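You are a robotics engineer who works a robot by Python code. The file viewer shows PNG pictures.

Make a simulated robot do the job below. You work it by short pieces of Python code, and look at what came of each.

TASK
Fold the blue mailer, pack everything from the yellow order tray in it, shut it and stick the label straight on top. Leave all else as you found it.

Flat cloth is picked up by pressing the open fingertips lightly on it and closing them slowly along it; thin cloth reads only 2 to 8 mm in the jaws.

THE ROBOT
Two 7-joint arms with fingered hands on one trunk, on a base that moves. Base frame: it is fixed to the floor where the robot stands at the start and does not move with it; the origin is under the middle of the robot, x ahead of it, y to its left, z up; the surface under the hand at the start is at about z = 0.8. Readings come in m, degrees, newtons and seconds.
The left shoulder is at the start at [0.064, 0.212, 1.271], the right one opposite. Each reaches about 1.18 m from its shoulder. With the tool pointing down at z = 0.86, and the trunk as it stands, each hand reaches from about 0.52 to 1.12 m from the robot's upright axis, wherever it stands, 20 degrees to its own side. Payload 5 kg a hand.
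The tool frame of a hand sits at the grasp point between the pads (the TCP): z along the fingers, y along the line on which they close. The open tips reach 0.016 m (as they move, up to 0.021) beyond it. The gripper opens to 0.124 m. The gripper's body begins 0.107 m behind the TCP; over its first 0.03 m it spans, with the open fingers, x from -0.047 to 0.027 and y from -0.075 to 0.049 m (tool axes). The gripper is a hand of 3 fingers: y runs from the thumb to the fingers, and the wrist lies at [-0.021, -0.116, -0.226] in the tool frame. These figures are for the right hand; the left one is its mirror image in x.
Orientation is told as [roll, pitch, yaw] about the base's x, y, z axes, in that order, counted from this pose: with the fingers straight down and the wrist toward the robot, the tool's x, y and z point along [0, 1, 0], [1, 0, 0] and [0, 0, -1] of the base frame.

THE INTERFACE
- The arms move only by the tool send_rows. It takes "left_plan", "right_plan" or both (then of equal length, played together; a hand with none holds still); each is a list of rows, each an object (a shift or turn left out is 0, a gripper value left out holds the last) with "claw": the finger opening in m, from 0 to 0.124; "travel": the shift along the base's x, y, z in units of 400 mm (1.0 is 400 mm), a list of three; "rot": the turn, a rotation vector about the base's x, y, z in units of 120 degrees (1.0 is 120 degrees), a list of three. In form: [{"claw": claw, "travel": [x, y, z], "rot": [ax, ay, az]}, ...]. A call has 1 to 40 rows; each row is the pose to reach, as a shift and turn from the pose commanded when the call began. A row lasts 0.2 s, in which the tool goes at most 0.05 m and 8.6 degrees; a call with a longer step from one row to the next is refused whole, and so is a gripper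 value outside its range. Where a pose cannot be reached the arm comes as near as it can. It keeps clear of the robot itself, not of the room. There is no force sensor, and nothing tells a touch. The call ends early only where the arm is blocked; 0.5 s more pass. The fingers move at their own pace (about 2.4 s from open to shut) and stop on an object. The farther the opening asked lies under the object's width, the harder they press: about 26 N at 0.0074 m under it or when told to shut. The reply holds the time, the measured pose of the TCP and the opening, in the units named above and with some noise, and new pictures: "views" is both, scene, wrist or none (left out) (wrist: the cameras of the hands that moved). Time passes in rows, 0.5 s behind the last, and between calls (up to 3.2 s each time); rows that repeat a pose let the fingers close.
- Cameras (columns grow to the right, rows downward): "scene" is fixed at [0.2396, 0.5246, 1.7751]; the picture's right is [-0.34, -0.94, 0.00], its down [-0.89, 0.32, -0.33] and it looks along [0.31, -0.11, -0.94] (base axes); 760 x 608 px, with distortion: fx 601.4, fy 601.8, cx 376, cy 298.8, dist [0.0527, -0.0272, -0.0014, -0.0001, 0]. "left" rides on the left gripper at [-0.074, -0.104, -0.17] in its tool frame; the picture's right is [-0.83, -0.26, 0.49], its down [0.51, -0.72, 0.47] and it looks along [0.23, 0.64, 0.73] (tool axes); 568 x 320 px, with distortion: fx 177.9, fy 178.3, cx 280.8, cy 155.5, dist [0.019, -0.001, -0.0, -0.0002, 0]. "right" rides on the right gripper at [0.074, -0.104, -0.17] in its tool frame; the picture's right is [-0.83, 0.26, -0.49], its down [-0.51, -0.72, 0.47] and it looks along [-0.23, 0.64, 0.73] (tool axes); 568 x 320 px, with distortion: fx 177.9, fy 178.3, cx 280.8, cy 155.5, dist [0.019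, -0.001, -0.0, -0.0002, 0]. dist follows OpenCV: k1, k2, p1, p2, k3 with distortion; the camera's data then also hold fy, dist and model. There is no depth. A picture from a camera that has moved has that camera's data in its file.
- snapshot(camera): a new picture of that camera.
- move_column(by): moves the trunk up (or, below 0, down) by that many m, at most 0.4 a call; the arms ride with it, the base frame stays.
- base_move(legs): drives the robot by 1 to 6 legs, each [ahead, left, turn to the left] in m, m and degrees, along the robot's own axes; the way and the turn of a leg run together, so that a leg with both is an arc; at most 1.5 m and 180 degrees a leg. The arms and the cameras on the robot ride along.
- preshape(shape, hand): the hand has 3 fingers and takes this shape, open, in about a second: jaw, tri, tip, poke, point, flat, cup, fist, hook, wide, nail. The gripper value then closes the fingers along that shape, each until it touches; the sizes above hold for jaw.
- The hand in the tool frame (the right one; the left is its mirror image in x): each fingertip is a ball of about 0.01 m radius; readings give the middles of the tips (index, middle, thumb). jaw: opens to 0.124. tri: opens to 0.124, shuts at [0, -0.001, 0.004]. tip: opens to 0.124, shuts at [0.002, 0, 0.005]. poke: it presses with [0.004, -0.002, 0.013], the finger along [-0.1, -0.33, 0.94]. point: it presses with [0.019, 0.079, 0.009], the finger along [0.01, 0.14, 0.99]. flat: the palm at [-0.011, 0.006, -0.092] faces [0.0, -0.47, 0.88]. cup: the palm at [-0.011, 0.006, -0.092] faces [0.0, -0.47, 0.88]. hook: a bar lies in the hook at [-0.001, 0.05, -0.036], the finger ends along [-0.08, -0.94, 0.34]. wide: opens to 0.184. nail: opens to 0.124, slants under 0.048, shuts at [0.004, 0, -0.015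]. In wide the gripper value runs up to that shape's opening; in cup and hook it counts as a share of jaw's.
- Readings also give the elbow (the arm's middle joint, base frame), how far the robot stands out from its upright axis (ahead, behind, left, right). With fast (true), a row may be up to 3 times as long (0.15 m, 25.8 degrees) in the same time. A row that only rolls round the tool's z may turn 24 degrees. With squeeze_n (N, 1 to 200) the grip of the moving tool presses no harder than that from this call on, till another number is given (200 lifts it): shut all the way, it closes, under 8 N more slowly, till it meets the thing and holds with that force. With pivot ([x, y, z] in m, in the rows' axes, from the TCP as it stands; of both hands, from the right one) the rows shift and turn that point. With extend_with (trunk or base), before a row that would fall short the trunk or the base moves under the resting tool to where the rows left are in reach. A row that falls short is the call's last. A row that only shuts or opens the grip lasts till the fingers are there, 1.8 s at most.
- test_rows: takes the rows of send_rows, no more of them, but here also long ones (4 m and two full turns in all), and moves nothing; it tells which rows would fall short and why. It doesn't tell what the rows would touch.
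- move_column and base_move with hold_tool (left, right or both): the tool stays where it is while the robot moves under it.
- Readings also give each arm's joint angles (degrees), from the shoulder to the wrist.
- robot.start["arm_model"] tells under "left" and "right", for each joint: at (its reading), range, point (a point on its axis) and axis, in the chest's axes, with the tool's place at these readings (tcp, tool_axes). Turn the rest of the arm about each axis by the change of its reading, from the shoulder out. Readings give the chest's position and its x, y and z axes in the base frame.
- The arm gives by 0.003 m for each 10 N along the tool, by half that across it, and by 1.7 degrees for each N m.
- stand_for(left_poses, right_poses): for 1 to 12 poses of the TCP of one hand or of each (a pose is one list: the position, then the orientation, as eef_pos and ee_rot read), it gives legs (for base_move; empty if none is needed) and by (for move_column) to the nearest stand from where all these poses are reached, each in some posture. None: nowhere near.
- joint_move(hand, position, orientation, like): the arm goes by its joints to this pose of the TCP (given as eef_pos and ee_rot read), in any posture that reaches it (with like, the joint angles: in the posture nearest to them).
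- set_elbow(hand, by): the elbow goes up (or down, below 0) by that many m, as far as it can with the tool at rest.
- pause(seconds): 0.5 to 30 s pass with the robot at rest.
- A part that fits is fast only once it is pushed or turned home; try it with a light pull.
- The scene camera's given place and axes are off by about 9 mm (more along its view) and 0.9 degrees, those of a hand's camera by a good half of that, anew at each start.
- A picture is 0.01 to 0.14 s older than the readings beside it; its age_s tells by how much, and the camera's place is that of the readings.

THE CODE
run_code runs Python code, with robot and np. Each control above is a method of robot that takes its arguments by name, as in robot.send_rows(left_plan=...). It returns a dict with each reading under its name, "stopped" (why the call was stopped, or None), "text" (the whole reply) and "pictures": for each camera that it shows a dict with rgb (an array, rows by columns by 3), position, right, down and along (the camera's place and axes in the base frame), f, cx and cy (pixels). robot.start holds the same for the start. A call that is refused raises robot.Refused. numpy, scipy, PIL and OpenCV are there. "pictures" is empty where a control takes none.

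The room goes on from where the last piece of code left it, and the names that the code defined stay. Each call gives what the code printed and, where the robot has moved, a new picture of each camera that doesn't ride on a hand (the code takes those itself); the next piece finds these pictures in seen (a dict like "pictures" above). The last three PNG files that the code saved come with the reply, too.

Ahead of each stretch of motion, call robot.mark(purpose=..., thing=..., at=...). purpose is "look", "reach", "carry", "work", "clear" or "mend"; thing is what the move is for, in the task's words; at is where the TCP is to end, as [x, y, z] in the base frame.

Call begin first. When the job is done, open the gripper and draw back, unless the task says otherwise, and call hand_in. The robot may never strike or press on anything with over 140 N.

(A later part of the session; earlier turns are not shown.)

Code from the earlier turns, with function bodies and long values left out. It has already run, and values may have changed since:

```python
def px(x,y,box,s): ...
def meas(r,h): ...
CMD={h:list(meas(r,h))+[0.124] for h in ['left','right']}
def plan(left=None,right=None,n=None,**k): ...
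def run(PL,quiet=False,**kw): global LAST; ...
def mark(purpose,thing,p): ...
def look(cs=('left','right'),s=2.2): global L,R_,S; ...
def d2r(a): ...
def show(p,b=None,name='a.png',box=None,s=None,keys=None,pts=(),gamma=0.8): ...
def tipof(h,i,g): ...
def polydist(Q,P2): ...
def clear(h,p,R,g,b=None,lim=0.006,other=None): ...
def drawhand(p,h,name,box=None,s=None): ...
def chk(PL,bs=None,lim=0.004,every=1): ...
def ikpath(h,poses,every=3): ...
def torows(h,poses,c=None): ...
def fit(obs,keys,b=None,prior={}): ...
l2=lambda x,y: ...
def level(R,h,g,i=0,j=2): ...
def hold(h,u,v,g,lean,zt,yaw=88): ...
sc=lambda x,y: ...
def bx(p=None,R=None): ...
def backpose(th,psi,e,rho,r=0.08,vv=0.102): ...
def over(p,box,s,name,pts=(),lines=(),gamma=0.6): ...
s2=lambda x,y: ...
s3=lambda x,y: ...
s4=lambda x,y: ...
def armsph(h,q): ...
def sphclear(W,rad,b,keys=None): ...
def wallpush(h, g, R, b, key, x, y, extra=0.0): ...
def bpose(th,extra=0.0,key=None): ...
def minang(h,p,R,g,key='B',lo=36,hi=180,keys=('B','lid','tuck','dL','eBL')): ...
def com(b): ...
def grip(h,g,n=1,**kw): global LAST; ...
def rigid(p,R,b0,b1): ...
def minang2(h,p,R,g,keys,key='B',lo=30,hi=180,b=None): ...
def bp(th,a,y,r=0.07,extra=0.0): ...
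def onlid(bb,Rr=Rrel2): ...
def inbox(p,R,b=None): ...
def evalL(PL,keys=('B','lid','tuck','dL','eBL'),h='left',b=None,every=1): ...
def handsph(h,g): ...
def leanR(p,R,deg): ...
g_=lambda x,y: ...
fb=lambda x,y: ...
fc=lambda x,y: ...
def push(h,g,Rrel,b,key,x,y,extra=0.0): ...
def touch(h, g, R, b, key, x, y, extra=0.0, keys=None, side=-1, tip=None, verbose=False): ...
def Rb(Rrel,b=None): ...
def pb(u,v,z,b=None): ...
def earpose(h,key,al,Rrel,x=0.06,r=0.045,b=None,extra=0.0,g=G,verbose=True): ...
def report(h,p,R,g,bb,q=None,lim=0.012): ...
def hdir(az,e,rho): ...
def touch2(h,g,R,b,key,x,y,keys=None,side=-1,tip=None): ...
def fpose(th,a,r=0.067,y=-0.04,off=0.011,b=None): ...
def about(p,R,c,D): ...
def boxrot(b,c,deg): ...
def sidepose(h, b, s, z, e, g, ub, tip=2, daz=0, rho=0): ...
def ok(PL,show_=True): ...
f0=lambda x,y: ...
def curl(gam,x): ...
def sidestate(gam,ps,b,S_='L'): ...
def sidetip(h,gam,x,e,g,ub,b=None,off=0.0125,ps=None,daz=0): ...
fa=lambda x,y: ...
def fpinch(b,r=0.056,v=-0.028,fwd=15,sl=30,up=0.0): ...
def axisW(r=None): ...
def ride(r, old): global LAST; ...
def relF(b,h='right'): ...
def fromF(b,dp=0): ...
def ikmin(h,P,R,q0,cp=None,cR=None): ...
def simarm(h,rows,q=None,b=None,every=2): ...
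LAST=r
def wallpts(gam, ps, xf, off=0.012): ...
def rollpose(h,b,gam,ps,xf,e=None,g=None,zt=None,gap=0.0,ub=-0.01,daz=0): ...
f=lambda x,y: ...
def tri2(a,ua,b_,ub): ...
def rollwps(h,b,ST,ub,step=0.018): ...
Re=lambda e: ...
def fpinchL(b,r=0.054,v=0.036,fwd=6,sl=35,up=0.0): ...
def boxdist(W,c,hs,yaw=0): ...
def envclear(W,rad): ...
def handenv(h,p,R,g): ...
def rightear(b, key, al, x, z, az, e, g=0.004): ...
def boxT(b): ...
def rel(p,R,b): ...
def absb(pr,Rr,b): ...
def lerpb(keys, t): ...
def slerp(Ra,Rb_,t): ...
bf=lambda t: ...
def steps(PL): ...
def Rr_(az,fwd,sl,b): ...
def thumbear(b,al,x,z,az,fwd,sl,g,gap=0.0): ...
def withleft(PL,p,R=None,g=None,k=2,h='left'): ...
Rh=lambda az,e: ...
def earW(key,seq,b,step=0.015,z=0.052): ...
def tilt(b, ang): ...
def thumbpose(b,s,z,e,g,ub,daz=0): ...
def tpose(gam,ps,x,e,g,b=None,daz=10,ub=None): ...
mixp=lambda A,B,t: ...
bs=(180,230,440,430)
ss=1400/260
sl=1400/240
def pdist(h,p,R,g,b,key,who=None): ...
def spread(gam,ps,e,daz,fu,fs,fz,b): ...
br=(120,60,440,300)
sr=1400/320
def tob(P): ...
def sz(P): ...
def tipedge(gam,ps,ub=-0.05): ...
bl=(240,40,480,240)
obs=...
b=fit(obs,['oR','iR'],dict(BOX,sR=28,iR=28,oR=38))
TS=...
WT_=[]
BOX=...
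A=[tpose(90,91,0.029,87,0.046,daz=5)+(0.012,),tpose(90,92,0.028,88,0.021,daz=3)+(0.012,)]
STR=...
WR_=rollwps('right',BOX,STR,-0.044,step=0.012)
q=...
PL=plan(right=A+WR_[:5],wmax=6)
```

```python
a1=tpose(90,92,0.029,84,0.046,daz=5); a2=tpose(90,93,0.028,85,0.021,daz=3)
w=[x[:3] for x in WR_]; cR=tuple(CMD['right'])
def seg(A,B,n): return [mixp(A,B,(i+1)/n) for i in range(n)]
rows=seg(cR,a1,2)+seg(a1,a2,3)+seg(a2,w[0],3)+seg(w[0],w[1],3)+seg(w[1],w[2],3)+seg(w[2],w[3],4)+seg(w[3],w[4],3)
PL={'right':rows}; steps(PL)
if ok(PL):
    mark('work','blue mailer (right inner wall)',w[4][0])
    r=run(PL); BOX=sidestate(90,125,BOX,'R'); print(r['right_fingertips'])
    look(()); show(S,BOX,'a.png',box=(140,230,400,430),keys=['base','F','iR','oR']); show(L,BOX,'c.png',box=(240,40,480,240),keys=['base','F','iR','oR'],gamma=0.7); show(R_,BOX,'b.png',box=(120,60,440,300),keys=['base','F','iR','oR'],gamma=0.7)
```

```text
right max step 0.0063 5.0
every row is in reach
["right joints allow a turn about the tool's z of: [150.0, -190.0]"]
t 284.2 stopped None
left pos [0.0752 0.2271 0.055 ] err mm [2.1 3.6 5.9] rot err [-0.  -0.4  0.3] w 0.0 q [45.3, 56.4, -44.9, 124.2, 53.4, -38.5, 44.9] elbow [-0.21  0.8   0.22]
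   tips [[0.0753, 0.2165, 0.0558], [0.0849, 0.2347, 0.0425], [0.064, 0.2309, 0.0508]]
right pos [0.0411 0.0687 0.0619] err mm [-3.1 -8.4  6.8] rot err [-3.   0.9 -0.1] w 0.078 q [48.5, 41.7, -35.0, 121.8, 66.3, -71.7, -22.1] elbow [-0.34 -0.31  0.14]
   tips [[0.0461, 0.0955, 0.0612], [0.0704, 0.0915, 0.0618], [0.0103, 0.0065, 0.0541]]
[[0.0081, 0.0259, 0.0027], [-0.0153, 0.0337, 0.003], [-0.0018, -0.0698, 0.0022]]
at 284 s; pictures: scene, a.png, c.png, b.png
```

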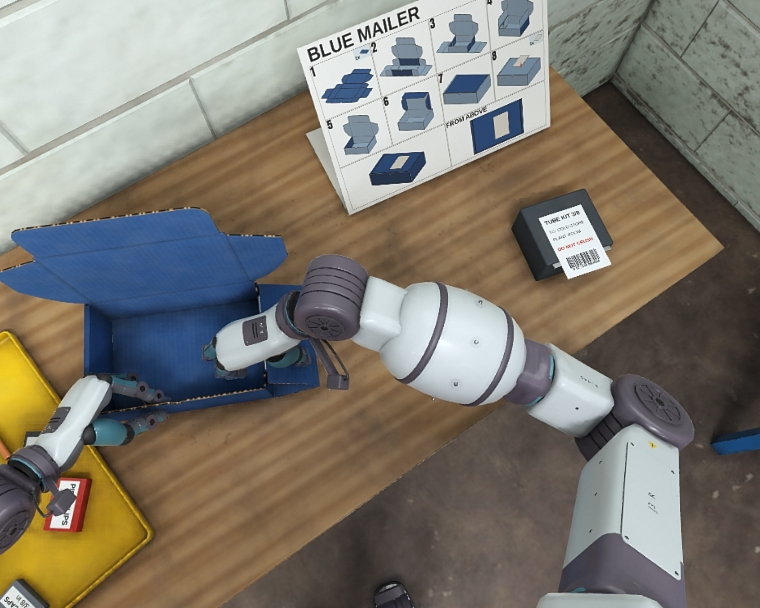

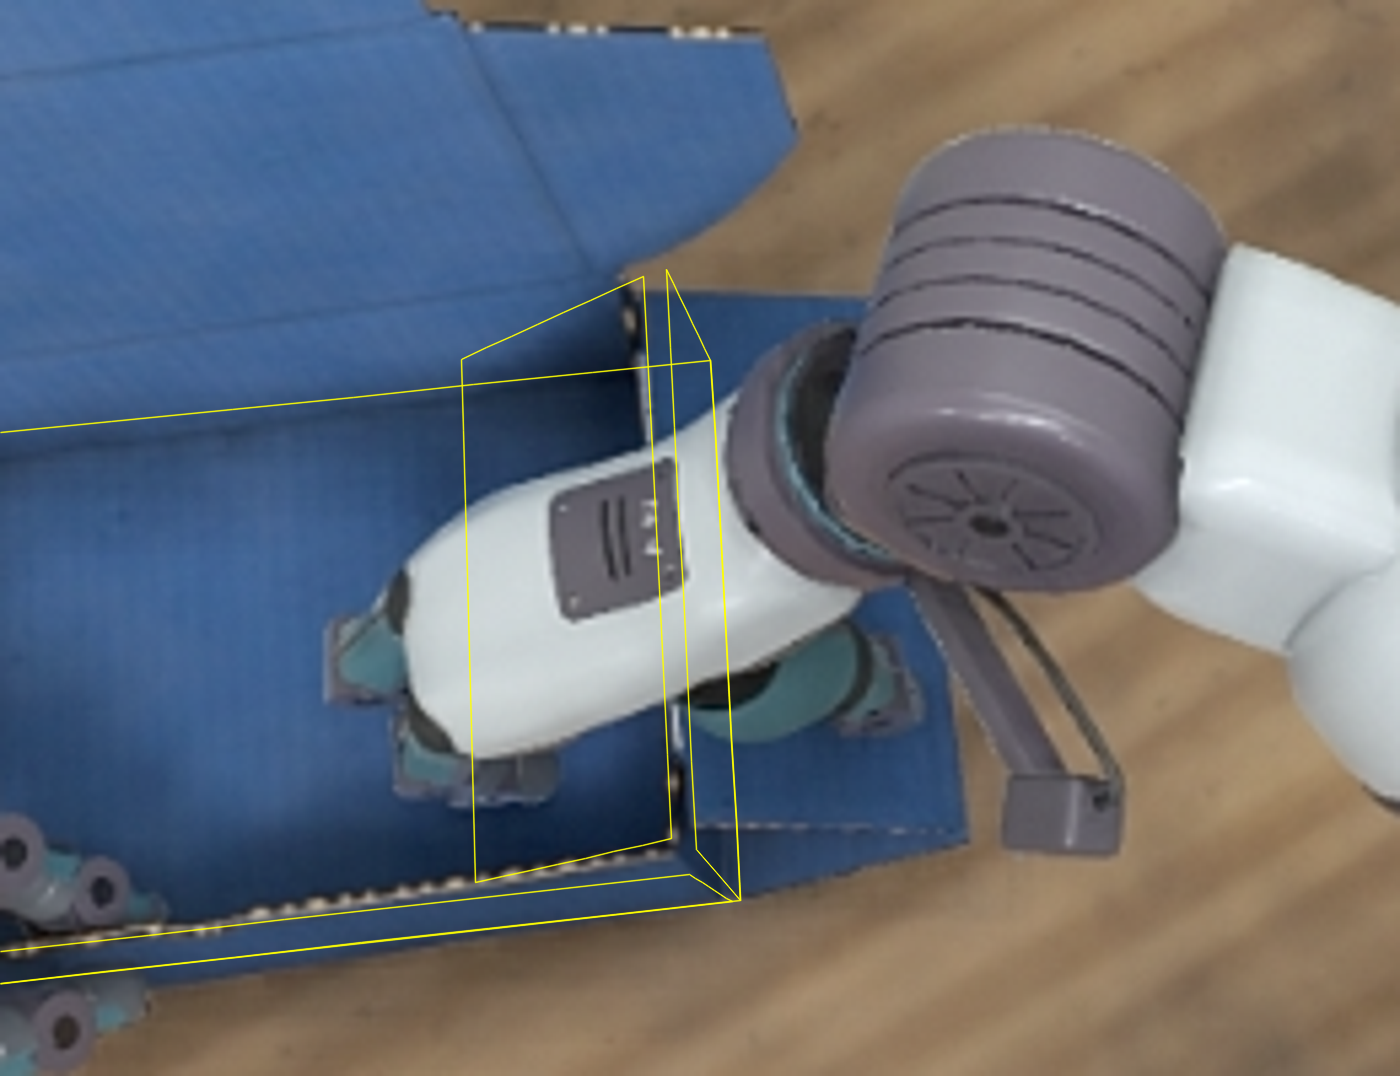

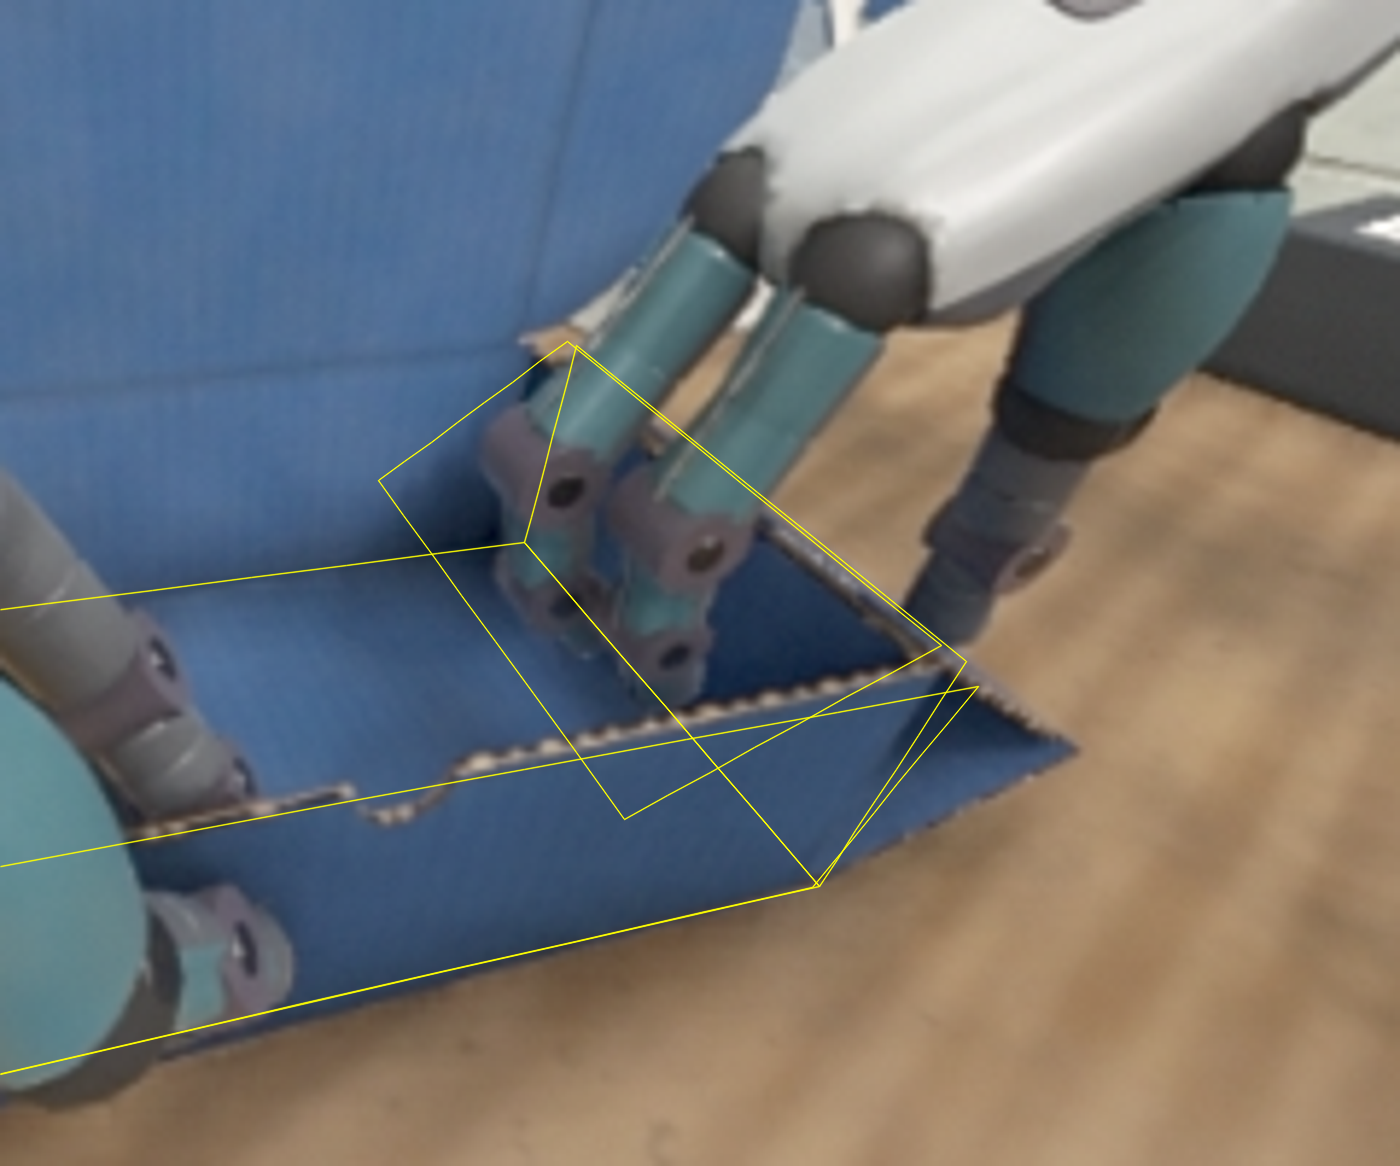

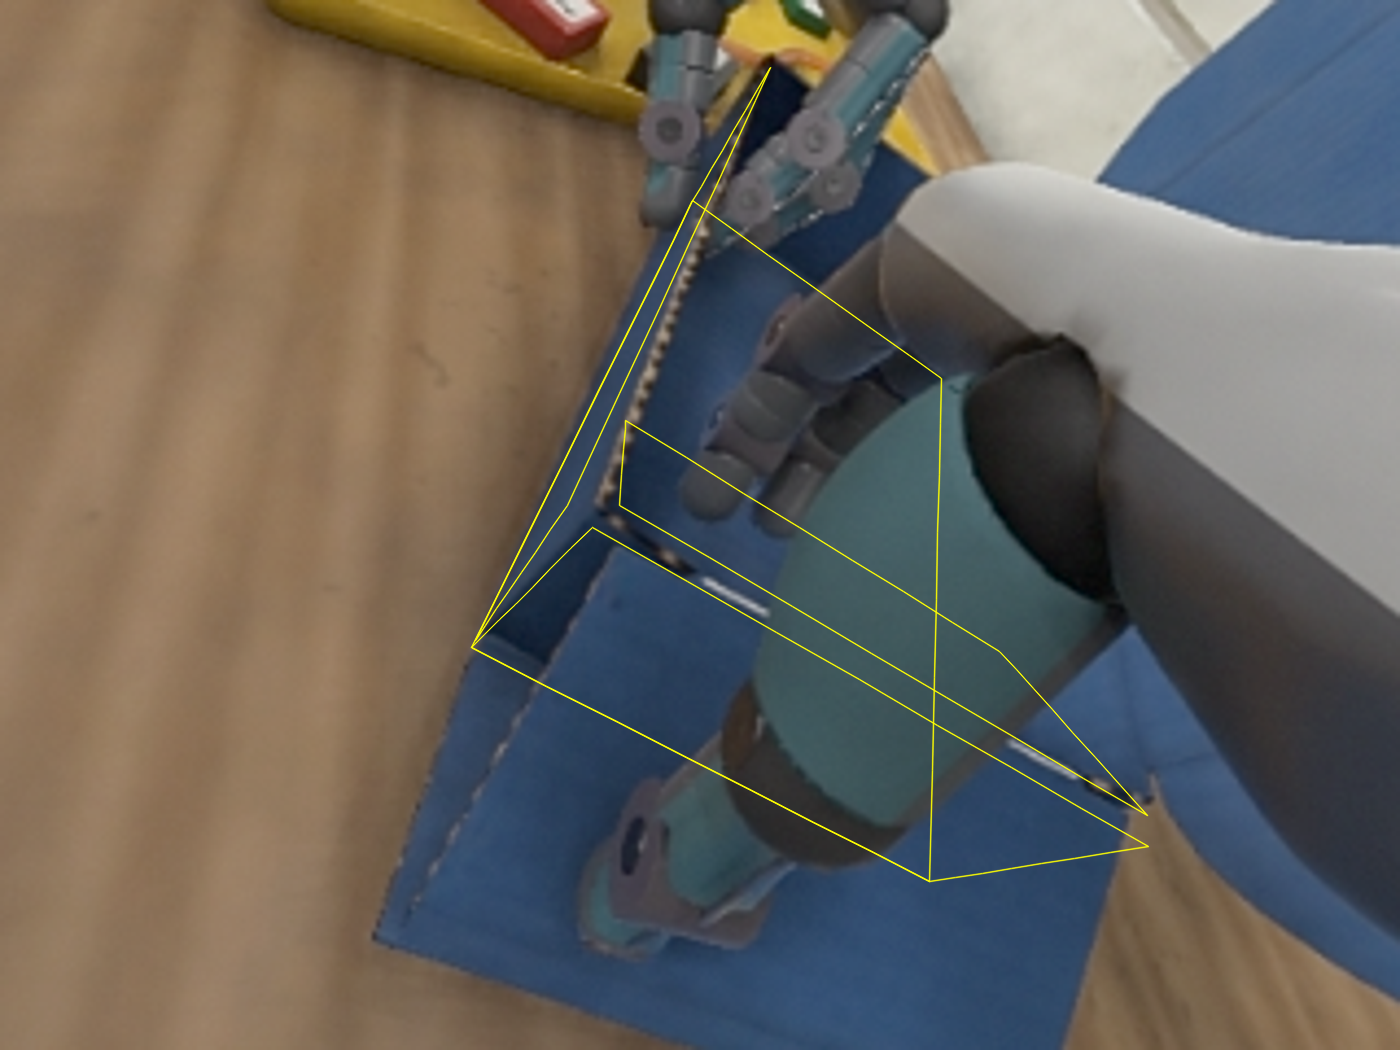

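```python
pm,Rm=meas(LAST,'right'); TP=np.array(LAST['right_fingertips']); print([sz(pm+Rm@t).round(3) for t in TP])
BOX=sidestate(42,62,BOX,'R'); BOX.update(eFR=82,eBR=82)
def thp(s,z,e,g,daz=3,ub=-0.05): return thumbpose(BOX,s,z,e,g,ub,daz)
r1=thp(-0.047,0.066,81,0.095); r2=thp(-0.056,0.082,76,0.105); r3=thp(-0.068,0.094,69,0.112); r4=thp(-0.080,0.096,62,0.115)
print(r1[0].round(3),CMD['right'][0].round(3),pm.round(3))
for P_ in (r3,r4): report('right',*P_,BOX,lim=0.02)
cR=tuple(CMD['right'])
PL={'right':seg(cR,r1,3)+seg(r1,r2,2)+seg(r2,r3,2)+seg(r3,r4,2)}; steps(PL)
for P_ in PL['right']: print([sz(P_[0]+P_[1]@tipof('right',i,P_[2])).round(3).tolist() for i in (0,2)])
ok(PL)
```

```text
[array([-0.054,  0.044,  0.061]), array([-0.031,  0.052,  0.062]), array([-0.045, -0.051,  0.054])]
[0.037 0.062 0.078] [0.044 0.077 0.055] [0.041 0.069 0.062]
[0.029 0.047 0.121] {'iR': ('thumb', 1)} arm 214 178 [ 49  59 -39 126  83 -44 -25] 0.0
[0.022 0.034 0.131] {'iR': ('thumb', 13)} arm 221 159 [ 34  52 -21 126  89 -48 -36] 0.0
right max step 0.0117 3.5
[[-0.055, 0.068, 0.065], [-0.048, -0.025, 0.053]]
[[-0.054, 0.068, 0.074], [-0.049, -0.036, 0.06]]
[[-0.053, 0.068, 0.083], [-0.05, -0.047, 0.066]]
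[[-0.053, 0.067, 0.097], [-0.05, -0.052, 0.074]]
[[-0.052, 0.066, 0.111], [-0.05, -0.056, 0.082]]
[[-0.052, 0.062, 0.125], [-0.05, -0.062, 0.088]]
[[-0.052, 0.057, 0.14], [-0.05, -0.068, 0.094]]
[[-0.052, 0.049, 0.149], [-0.05, -0.074, 0.095]]
[[-0.052, 0.041, 0.158], [-0.05, -0.08, 0.096]]
every row is in reach
at 286 s; pictures: scene
```

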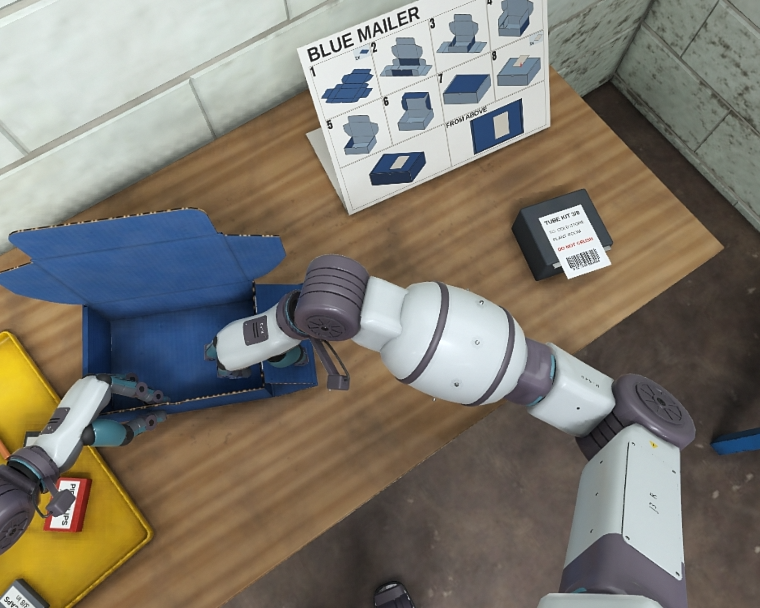

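```python
mark('mend','blue mailer (right side wall fell back)',r4[0])
r=run(PL); print(r['right_fingertips'])
look(()); show(S,BOX,'a.png',box=(60,190,400,450),keys=['base','F','iR','oR','B']); show(L,BOX,'c.png',box=(240,40,480,240),keys=['base','F','iR','oR'],gamma=0.7); show(R_,BOX,'b.png',box=(120,60,440,320),keys=['base','F','iR','oR'],gamma=0.7)
```

```text
["right joints allow a turn about the tool's z of: [110.0, -180.0]"]
t 288.5 stopped None
left pos [0.0742 0.224  0.0538] err mm [1.  0.5 4.7] rot err [-0.4 -0.1  0.3] w 0.0 q [45.4, 56.2, -44.9, 124.4, 53.1, -38.5, 45.1] elbow [-0.21  0.79  0.21]
   tips [[0.0743, 0.2135, 0.0547], [0.0837, 0.2315, 0.0412], [0.0631, 0.2274, 0.0505]]
right pos [0.0221 0.0354 0.131 ] err mm [-0.1  1.5  0.4] rot err [ 0.2 -0.4  0.2] w 0.1113 q [31.8, 48.5, -16.3, 126.5, 87.5, -52.3, -37.0] elbow [-0.45 -0.34  0.15]
   tips [[0.0443, 0.093, 0.1578], [0.0663, 0.0791, 0.158], [-0.0063, -0.0136, 0.0958]]
[[0.01, 0.0663, 0.0053], [-0.016, 0.0657, 0.0049], [-0.0003, -0.0666, 0.004]]
at 288 s; pictures: scene, a.png, c.png, b.png
```

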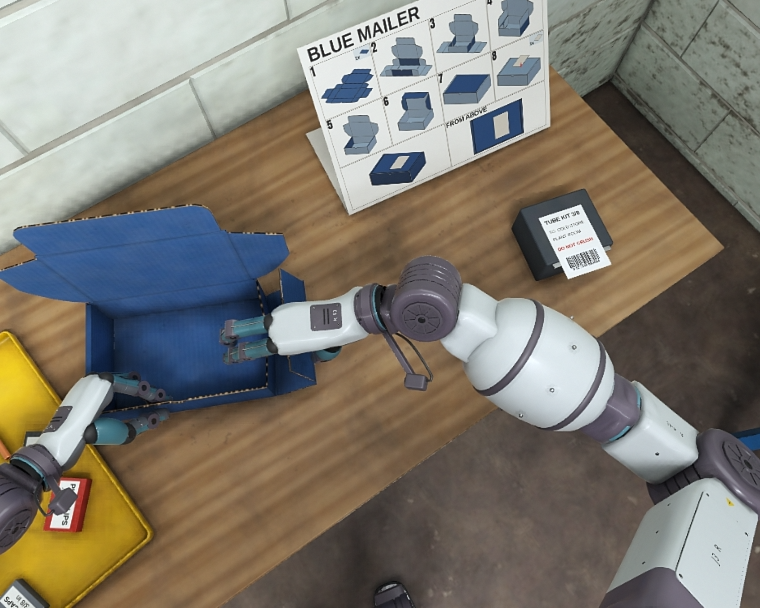

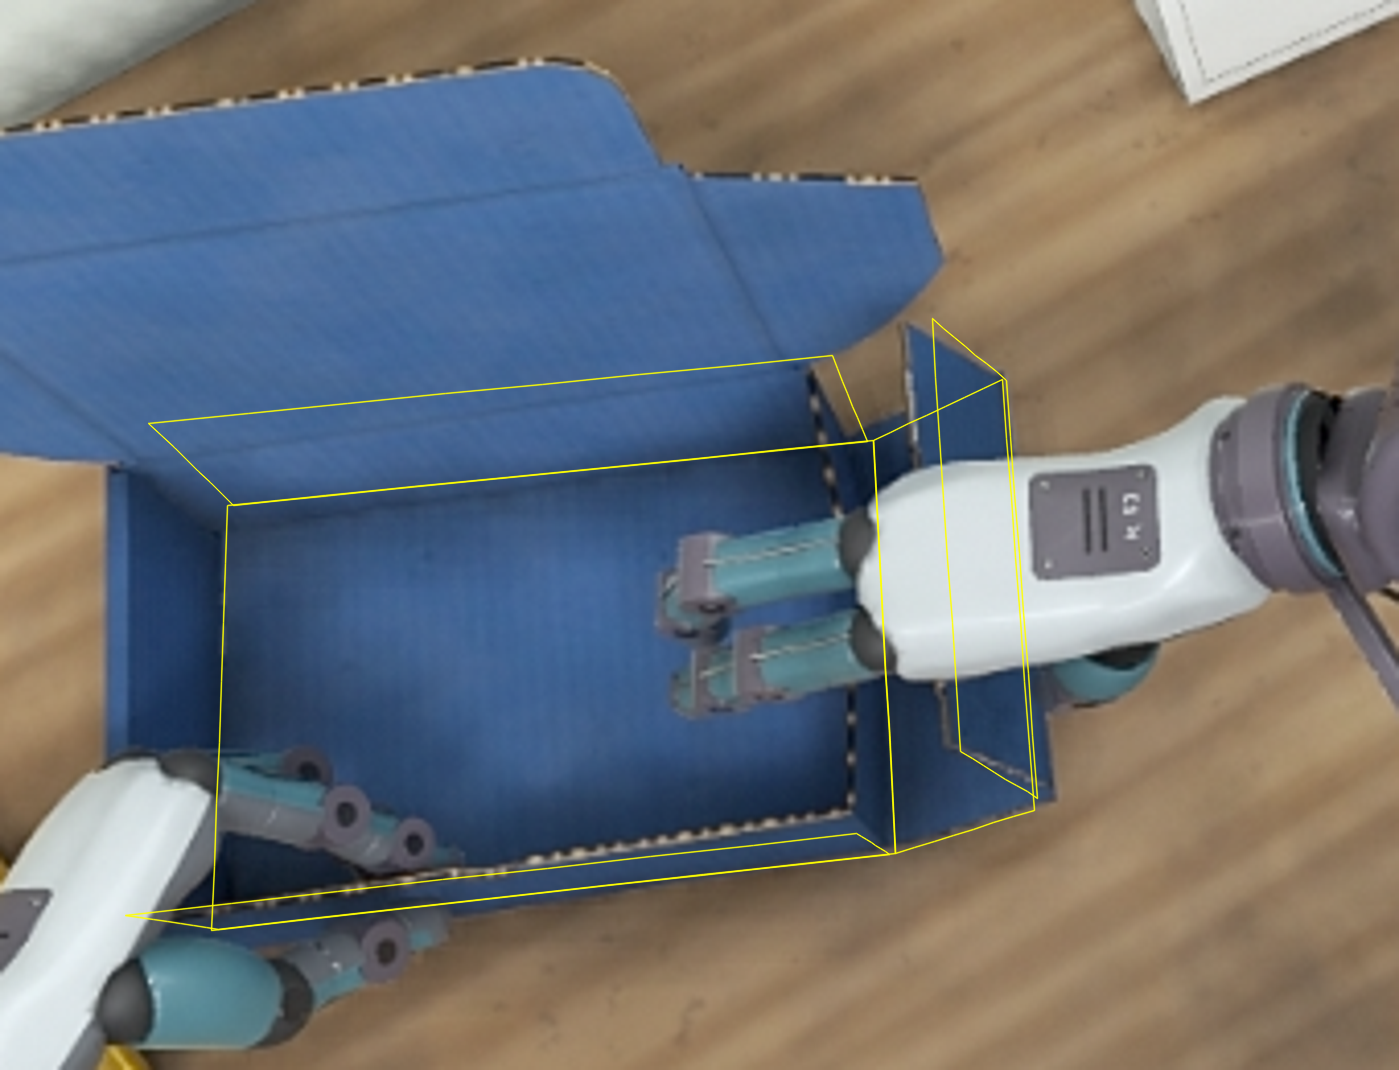

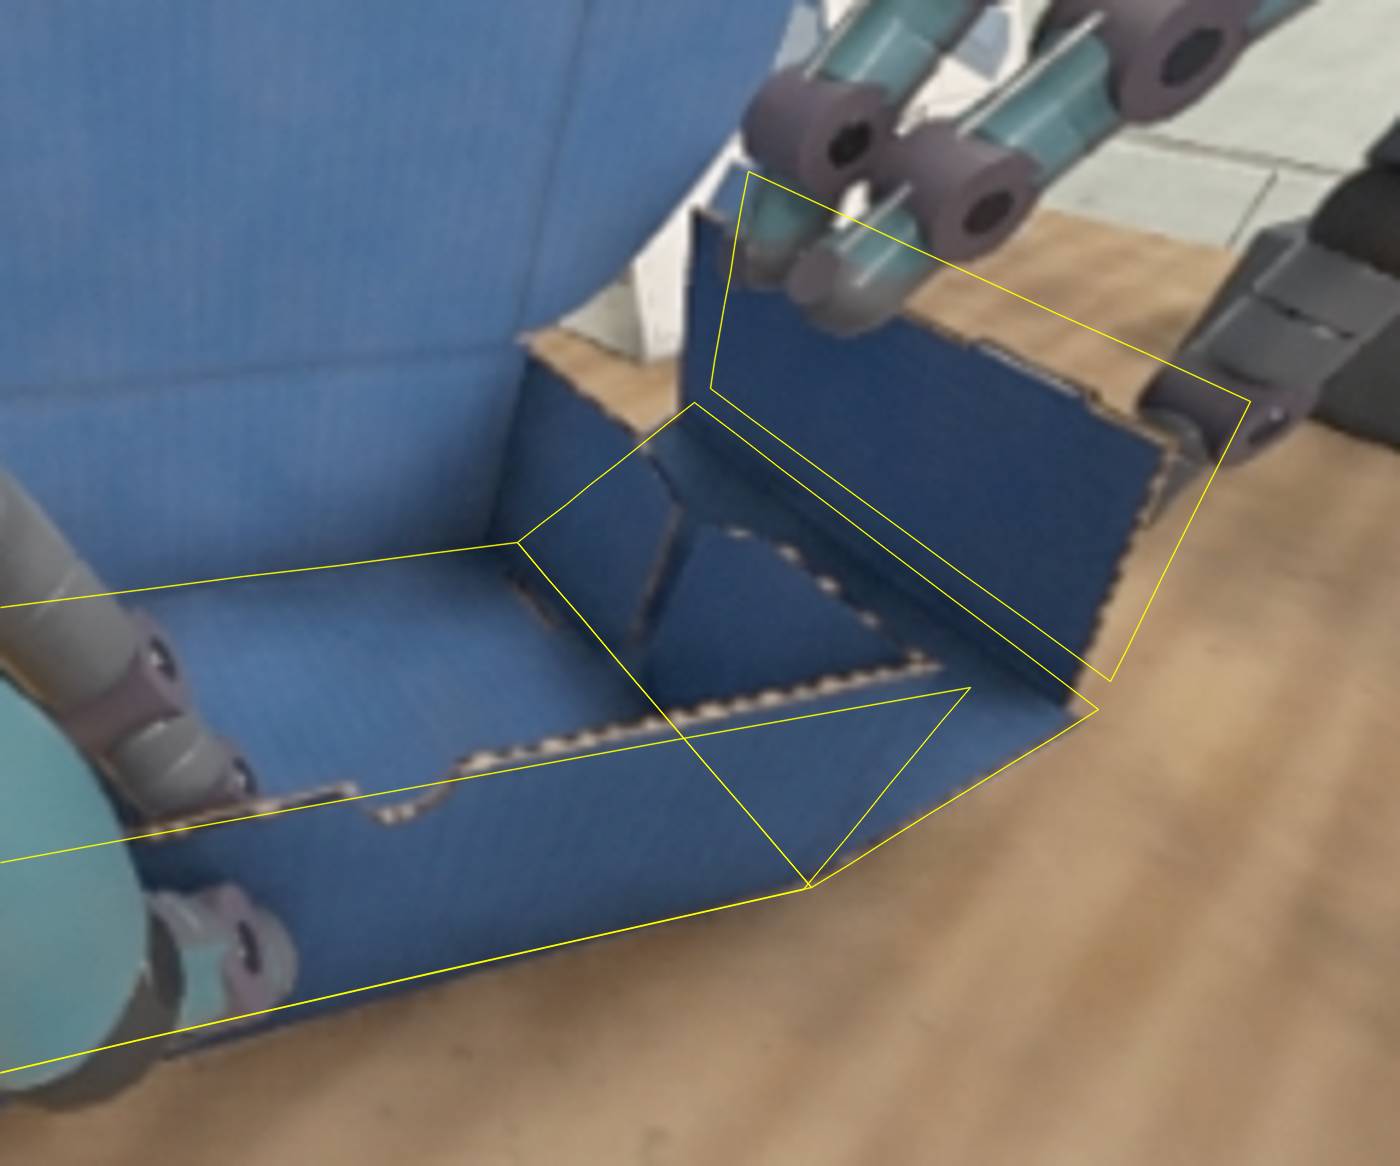

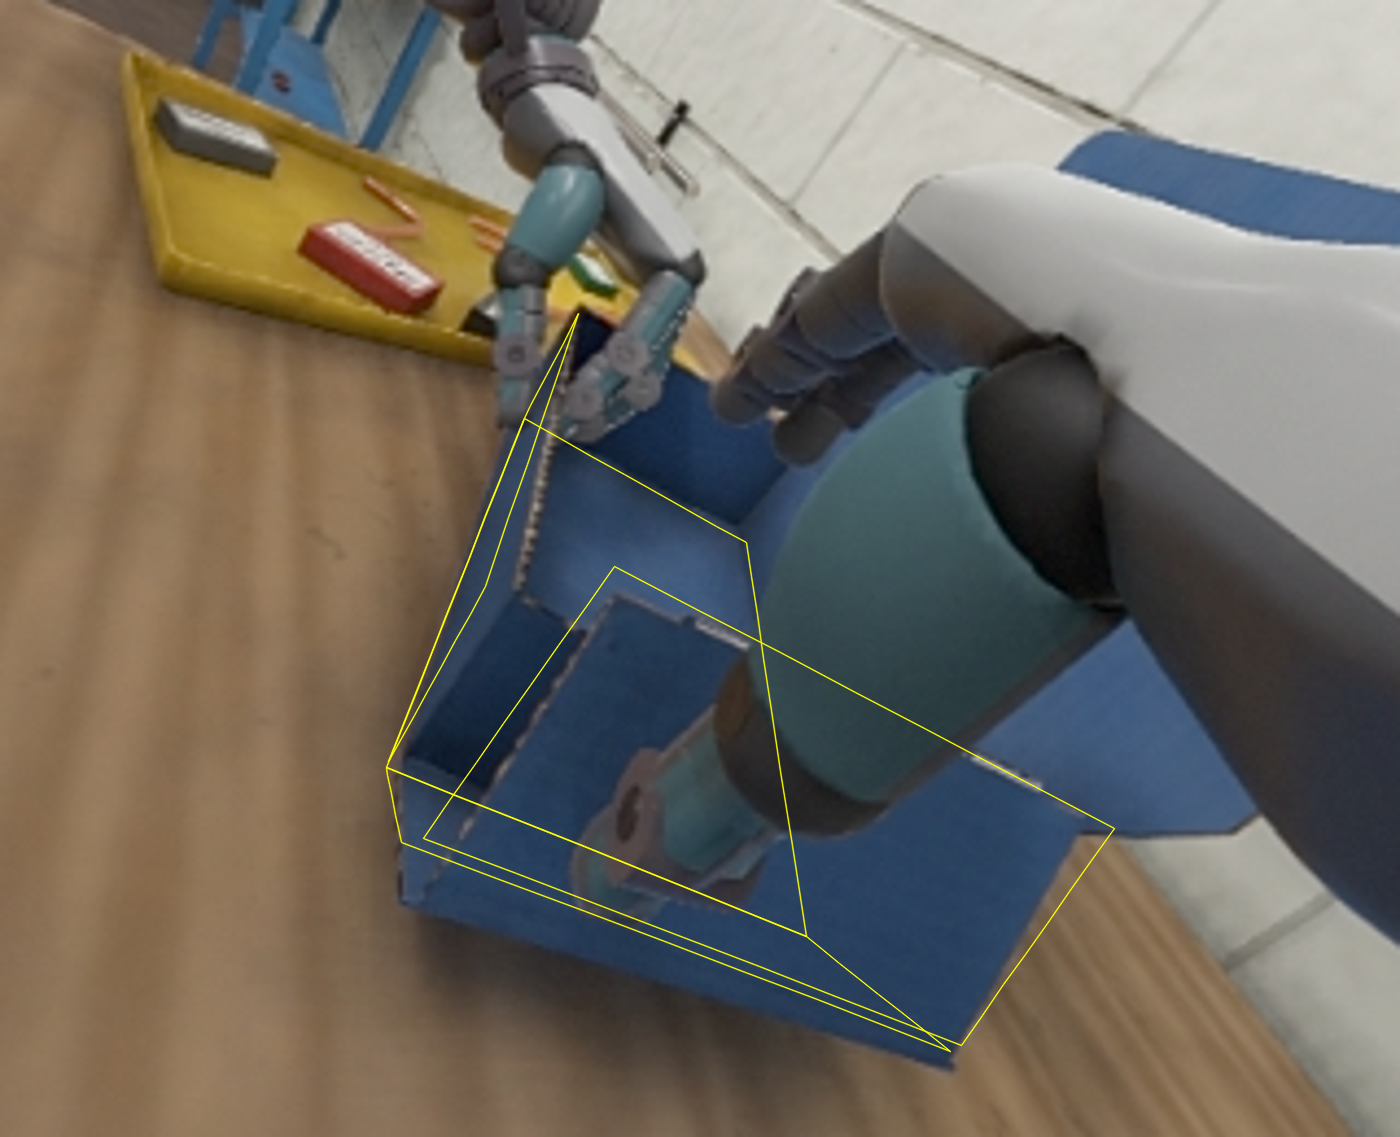

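```python
bs=(60,190,400,450); ss=1400/340; bl=(240,40,480,240); sl=1400/240; br=(120,60,440,320); sr=1400/320
obs=[(S,('iR',0.078,0.081),px(903,323,bs,ss)),(S,('iR',0.078,-0.081),px(947,745,bs,ss)),(S,('oR',0.081,-0.087),px(1055,800,bs,ss)),(S,('B',0.08,-0.13),px(808,364,bs,ss)),(S,('F',0.08,0.13),px(852,811,bs,ss)),(S,('B',0.08,0.13),px(118,463,bs,ss)),(S,('dR',0.071,0.137),px(917,181,bs,ss)),(S,('base',-0.087,-0.132),px(897,852,bs,ss)),
(L,('iR',0.078,-0.081),px(1175,445,bl,sl)),(L,('iR',0.078,0.081),px(692,206,bl,sl)),(L,('oR',0.081,-0.087),px(1072,715,bl,sl)),(L,('F',0.08,0.13),px(940,665,bl,sl)),(L,('B',0.08,-0.13),px(530,345,bl,sl)),(L,('base',0.046,-0.127),px(535,603,bl,sl)),(L,('eBR',0.083,0.062),px(683,508,bl,sl)),
(R_,('oR',0.081,-0.087),px(400,903,br,sr)),(R_,('oR',0.081,0.087),px(953,1070,br,sr)),(R_,('iR',0.078,-0.081),px(612,598,br,sr)),(R_,('F',0.08,0.13),px(518,595,br,sr)),(R_,('base',-0.087,-0.132),px(398,765,br,sr))]
b=fit(obs,['u','v','yaw','oR','iR','F','B','eBR'],dict(BOX,sR=38,iR=38,oR=36))
b2=fit(obs,['u','v','z','roll','pitch','yaw','oR','iR','F','B','eBR'],b)
show(L,b,'c.png',box=(240,40,480,240),keys=['base','F','iR','oR','eBR','eFR','B'],gamma=0.7)
```

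```text
{'u': 0.1349, 'v': 0.1536, 'yaw': -25.1, 'oR': 33.9, 'iR': 40.0, 'F': 89.1, 'B': 89.3, 'eBR': 84.8} res [0.2 1.1 1.4 0.4 0.5 0.8 0.7 1.9 0.9 0.6 0.4 0.7 0.7 0.1 0.1 1.1 2.5 1.4
 1.4 1. ]
{'u': 0.1348, 'v': 0.1532, 'z': 0.0011, 'roll': -0.4, 'pitch': -0.0, 'yaw': -25.1, 'oR': 33.1, 'iR': 41.0, 'F': 89.0, 'B': 89.5, 'eBR': 85.2} res [0.2 1.  1.2 0.3 0.3 0.9 0.3 2.  0.7 0.5 1.1 1.2 1.  0.5 0.1 0.9 1.9 1.2
 0.9 0.6]
at 288 s; pictures: c.png
```

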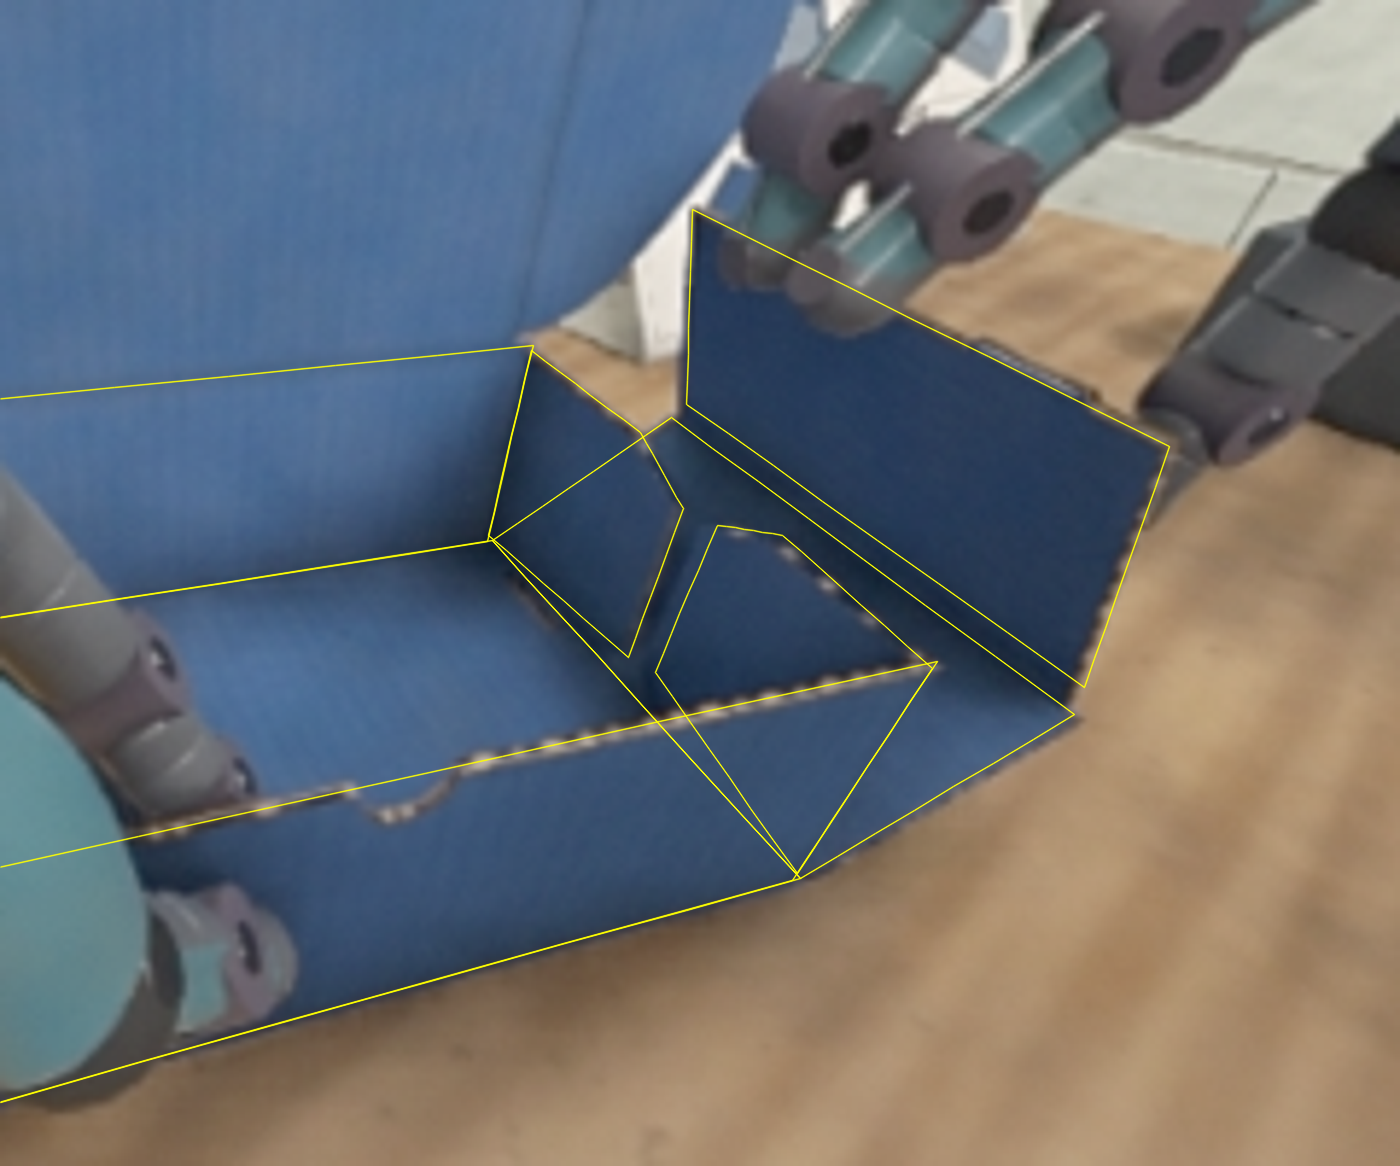

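```python
BOX=sidestate(34,78,b,'R'); BOX.update(eFR=84,yaw=-25.2,v=0.1533)
def opose(gam,r,e,g,daz=0,ub=-0.048,gap=0.0):
    s=-r*np.cos(d2r(gam))-(0.012+gap)*np.sin(d2r(gam)); z=0.001+r*np.sin(d2r(gam))-(0.012+gap)*np.cos(d2r(gam))
    return thumbpose(BOX,s,z,e,g,ub,daz)
WA=[(thumbpose(BOX,-0.093,0.066,54,0.124,-0.048,2),34),(thumbpose(BOX,-0.090,0.040,48,0.124,-0.048,1),34),(opose(34,0.073,46,0.124,gap=0.002),34),(opose(48,0.070,47,0.124),48),(opose(62,0.067,48,0.124),62),(opose(77,0.064,49,0.12),77),(opose(90.5,0.061,51,0.105),90.5)]
q=None
for P_,gam in WA: print(gam,handenv('right',*P_),end=' '); q=report('right',*P_,sidestate(gam,78,dict(BOX,eFR=90,eBR=90),'R'),q,lim=0.03)
STR=[(90,80,0.067,None,None,0.060,-0.0005,0),(90,98,0.067,None,None,0.055,-0.0005,0),(90,120,0.065,None,None,0.047,-0.0005,0),(90,143,0.064,None,None,0.038,0.0,0),(90,160,0.062,None,None,0.032,0,0)]
WR_=rollwps('right',BOX,STR,-0.044,step=0.012)
for st,w in zip(STR,WR_):
    p,R,g=w[:3]; print(st[1],'e',round(np.degrees(np.arctan2(*(rel(p,R,BOX)[1][1:,1])))),'g',round(g,3),[sz(p+R@tipof('right',i,g)).round(3).tolist() for i in (0,2)],end=' '); q=report('right',p,R,g,sidestate(st[0],st[1],BOX,'R'),q,lim=0.008)
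cR=tuple(CMD['right']); A_w=[w[0] for w in WA]
rows=seg(cR,A_w[0],2)+seg(A_w[0],A_w[1],2)+seg(A_w[1],A_w[2],2)+seg(A_w[2],A_w[3],2)+seg(A_w[3],A_w[4],2)+seg(A_w[4],A_w[5],2)+seg(A_w[5],A_w[6],2)+seg(A_w[6],WR_[0][:3],4)
PL={'right':rows}; steps(PL); simarm('right',rows,every=4); ok(PL)
```

```text
34 ('thumb', 55) [0.022 0.021 0.111] {'oR': ('thumb', 20), 'sR': ('thumb', 15), 'iR': ('thumb', 14)} arm 227 104 [ 25  41  -8 121  98 -57 -53] 0.0
34 ('thumb', 29) [0.02  0.019 0.091] {'oR': ('thumb', 11), 'sR': ('thumb', 11), 'iR': ('thumb', 12), 'table': ('thumb', 29)} arm 217 66 [ 22  35  -4 117 103 -61 -63] 0.0
34 ('thumb', 19) [0.028 0.038 0.083] {'oR': ('thumb', -1), 'sR': ('thumb', -1), 'iR': ('thumb', 1), 'table': ('thumb', 19)} arm 201 53 [ 23  33  -5 115 103 -61 -65] 0.0
48 ('thumb', 33) [0.033 0.05  0.097] {'oR': ('thumb', -1), 'sR': ('thumb', -1), 'iR': ('thumb', 3)} arm 199 65 [ 25  34  -8 117 101 -59 -61] 0.0
62 ('thumb', 43) [0.039 0.063 0.105] {'oR': ('thumb', -1), 'sR': ('thumb', 2), 'iR': ('thumb', 7)} arm 207 74 [ 27  35 -10 118  99 -58 -58] 0.0
77 ('thumb', 49) [0.046 0.077 0.109] {'eFR': ('thumb', 16), 'oR': ('thumb', 0), 'sR': ('thumb', 6), 'iR': ('thumb', 12)} arm 206 76 [ 29  35 -13 118  97 -56 -56] 0.0
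90.5 ('thumb', 51) [0.05  0.087 0.104] {'F': ('thumb', 28), 'eFR': ('thumb', 1), 'oR': ('thumb', 0), 'sR': ('thumb', 10), 'iR': ('thumb', 17)} arm 199 83 [ 31  37 -16 118  95 -54 -53] 0.0
80 e 58 g 0.075 [[-0.056, 0.068, 0.111], [-0.048, -0.013, 0.061]] [0.047 0.077 0.089] {'eFR': ('thumb', -1), 'oR': ('thumb', 1), 'iR': ('middle', 1)} arm 193 105 [ 35  42 -22 119  92 -52 -48] 0.0
98 e 68 g 0.072 [[-0.056, 0.073, 0.089], [-0.048, -0.013, 0.056]] [0.048 0.08  0.076] {'eFR': ('thumb', -1), 'oR': ('thumb', 1), 'iR': ('middle', 1)} arm 175 143 [ 48  51 -40 120  85 -48 -35] 0.0
120 e 78 g 0.062 [[-0.056, 0.068, 0.064], [-0.048, -0.013, 0.048]] [0.047 0.079 0.06 ] {'eFR': ('thumb', -1), 'oR': ('thumb', 1), 'iR': ('middle', 1)} arm 149 168 [ 62  53 -55 120  78 -49 -24] 0.0
143 e 88 g 0.047 [[-0.056, 0.055, 0.04], [-0.048, -0.013, 0.04]] [0.045 0.073 0.044] {'eFR': ('thumb', -1), 'oR': ('thumb', 0), 'iR': ('middle', 1)} arm 134 166 [ 70  52 -64 120  73 -55 -17] 0.0
160 e 93 g 0.032 [[-0.056, 0.039, 0.029], [-0.048, -0.013, 0.034]] [0.041 0.067 0.035] {'eFR': ('thumb', -1), 'oR': ('thumb', 0), 'iR': ('middle', 1)} arm 123 164 [ 74  51 -69 119  71 -59 -14] 0.0
right max step 0.0118 4.4
0 [0.022 0.027 0.121] [ 29  47 -14 124  94 -52 -46] 0.0 0.0 el [-0.47 -0.33  0.14] env 134 box 232
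4 [0.024 0.029 0.087] [ 23  39  -9 116 107 -55 -66] 0.0 0.0 el [-0.49 -0.28  0.1 ] env 68 box 214
8 [0.036 0.057 0.101] [ 27  39 -13 117 104 -54 -61] 0.0 0.0 el [-0.46 -0.28  0.09] env 77 box 192
12 [0.048 0.082 0.107] [ 31  38 -17 118  98 -53 -55] 0.0 0.0 el [-0.44 -0.27  0.09] env 85 box 170
16 [0.048 0.08  0.093] [ 33  40 -20 119  92 -54 -49] 0.0 0.0 el [-0.43 -0.29  0.11] env 95 box 168
17 [0.047 0.077 0.089] [ 34  40 -20 119  91 -54 -48] 0.0 0.0 el [-0.43 -0.29  0.11] env 98 box 168
every row is in reach
at 288 s; pictures: scene
```

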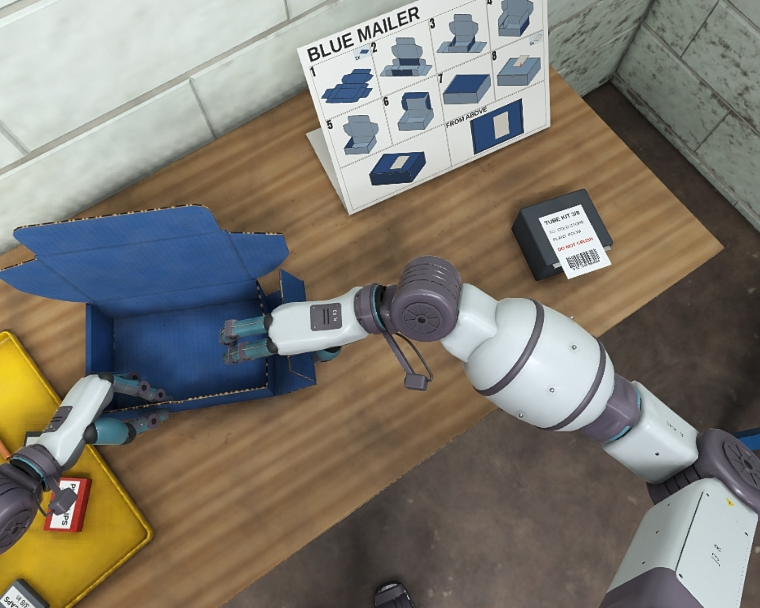

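```python
mark('work','blue mailer (right side wall)',rows[9][0])
r=run({'right':rows[:10]}); BOX=sidestate(62,78,BOX,'R'); print(r['right_fingertips'])
look(()); show(L,BOX,'c.png',box=(240,40,480,240),keys=['base','F','iR','oR','B'],gamma=0.7)
```

```text
["right joints allow a turn about the tool's z of: [140.0, -160.0]"]
t 291.0 stopped None
left pos [0.0741 0.224  0.0537] err mm [0.9 0.4 4.6] rot err [-0.4 -0.1  0.3] w 0.0 q [45.3, 56.1, -44.9, 124.4, 53.1, -38.5, 45.0] elbow [-0.21  0.79  0.21]
   tips [[0.0741, 0.2134, 0.0546], [0.0836, 0.2315, 0.0411], [0.0629, 0.2273, 0.0504]]
right pos [0.0383 0.0639 0.1037] err mm [-1.1  0.7 -1.6] rot err [ 0.  -0.2  0.1] w 0.1161 q [28.4, 39.9, -15.2, 117.8, 103.3, -51.8, -60.1] elbow [-0.46 -0.29  0.1 ]
   tips [[0.0539, 0.1179, 0.1484], [0.0765, 0.108, 0.1478], [0.0154, 0.0152, 0.054]]
[[0.0087, 0.0712, 0.004], [-0.0159, 0.0712, 0.005], [0.0002, -0.0732, 0.0008]]
at 291 s; pictures: scene, c.png
```

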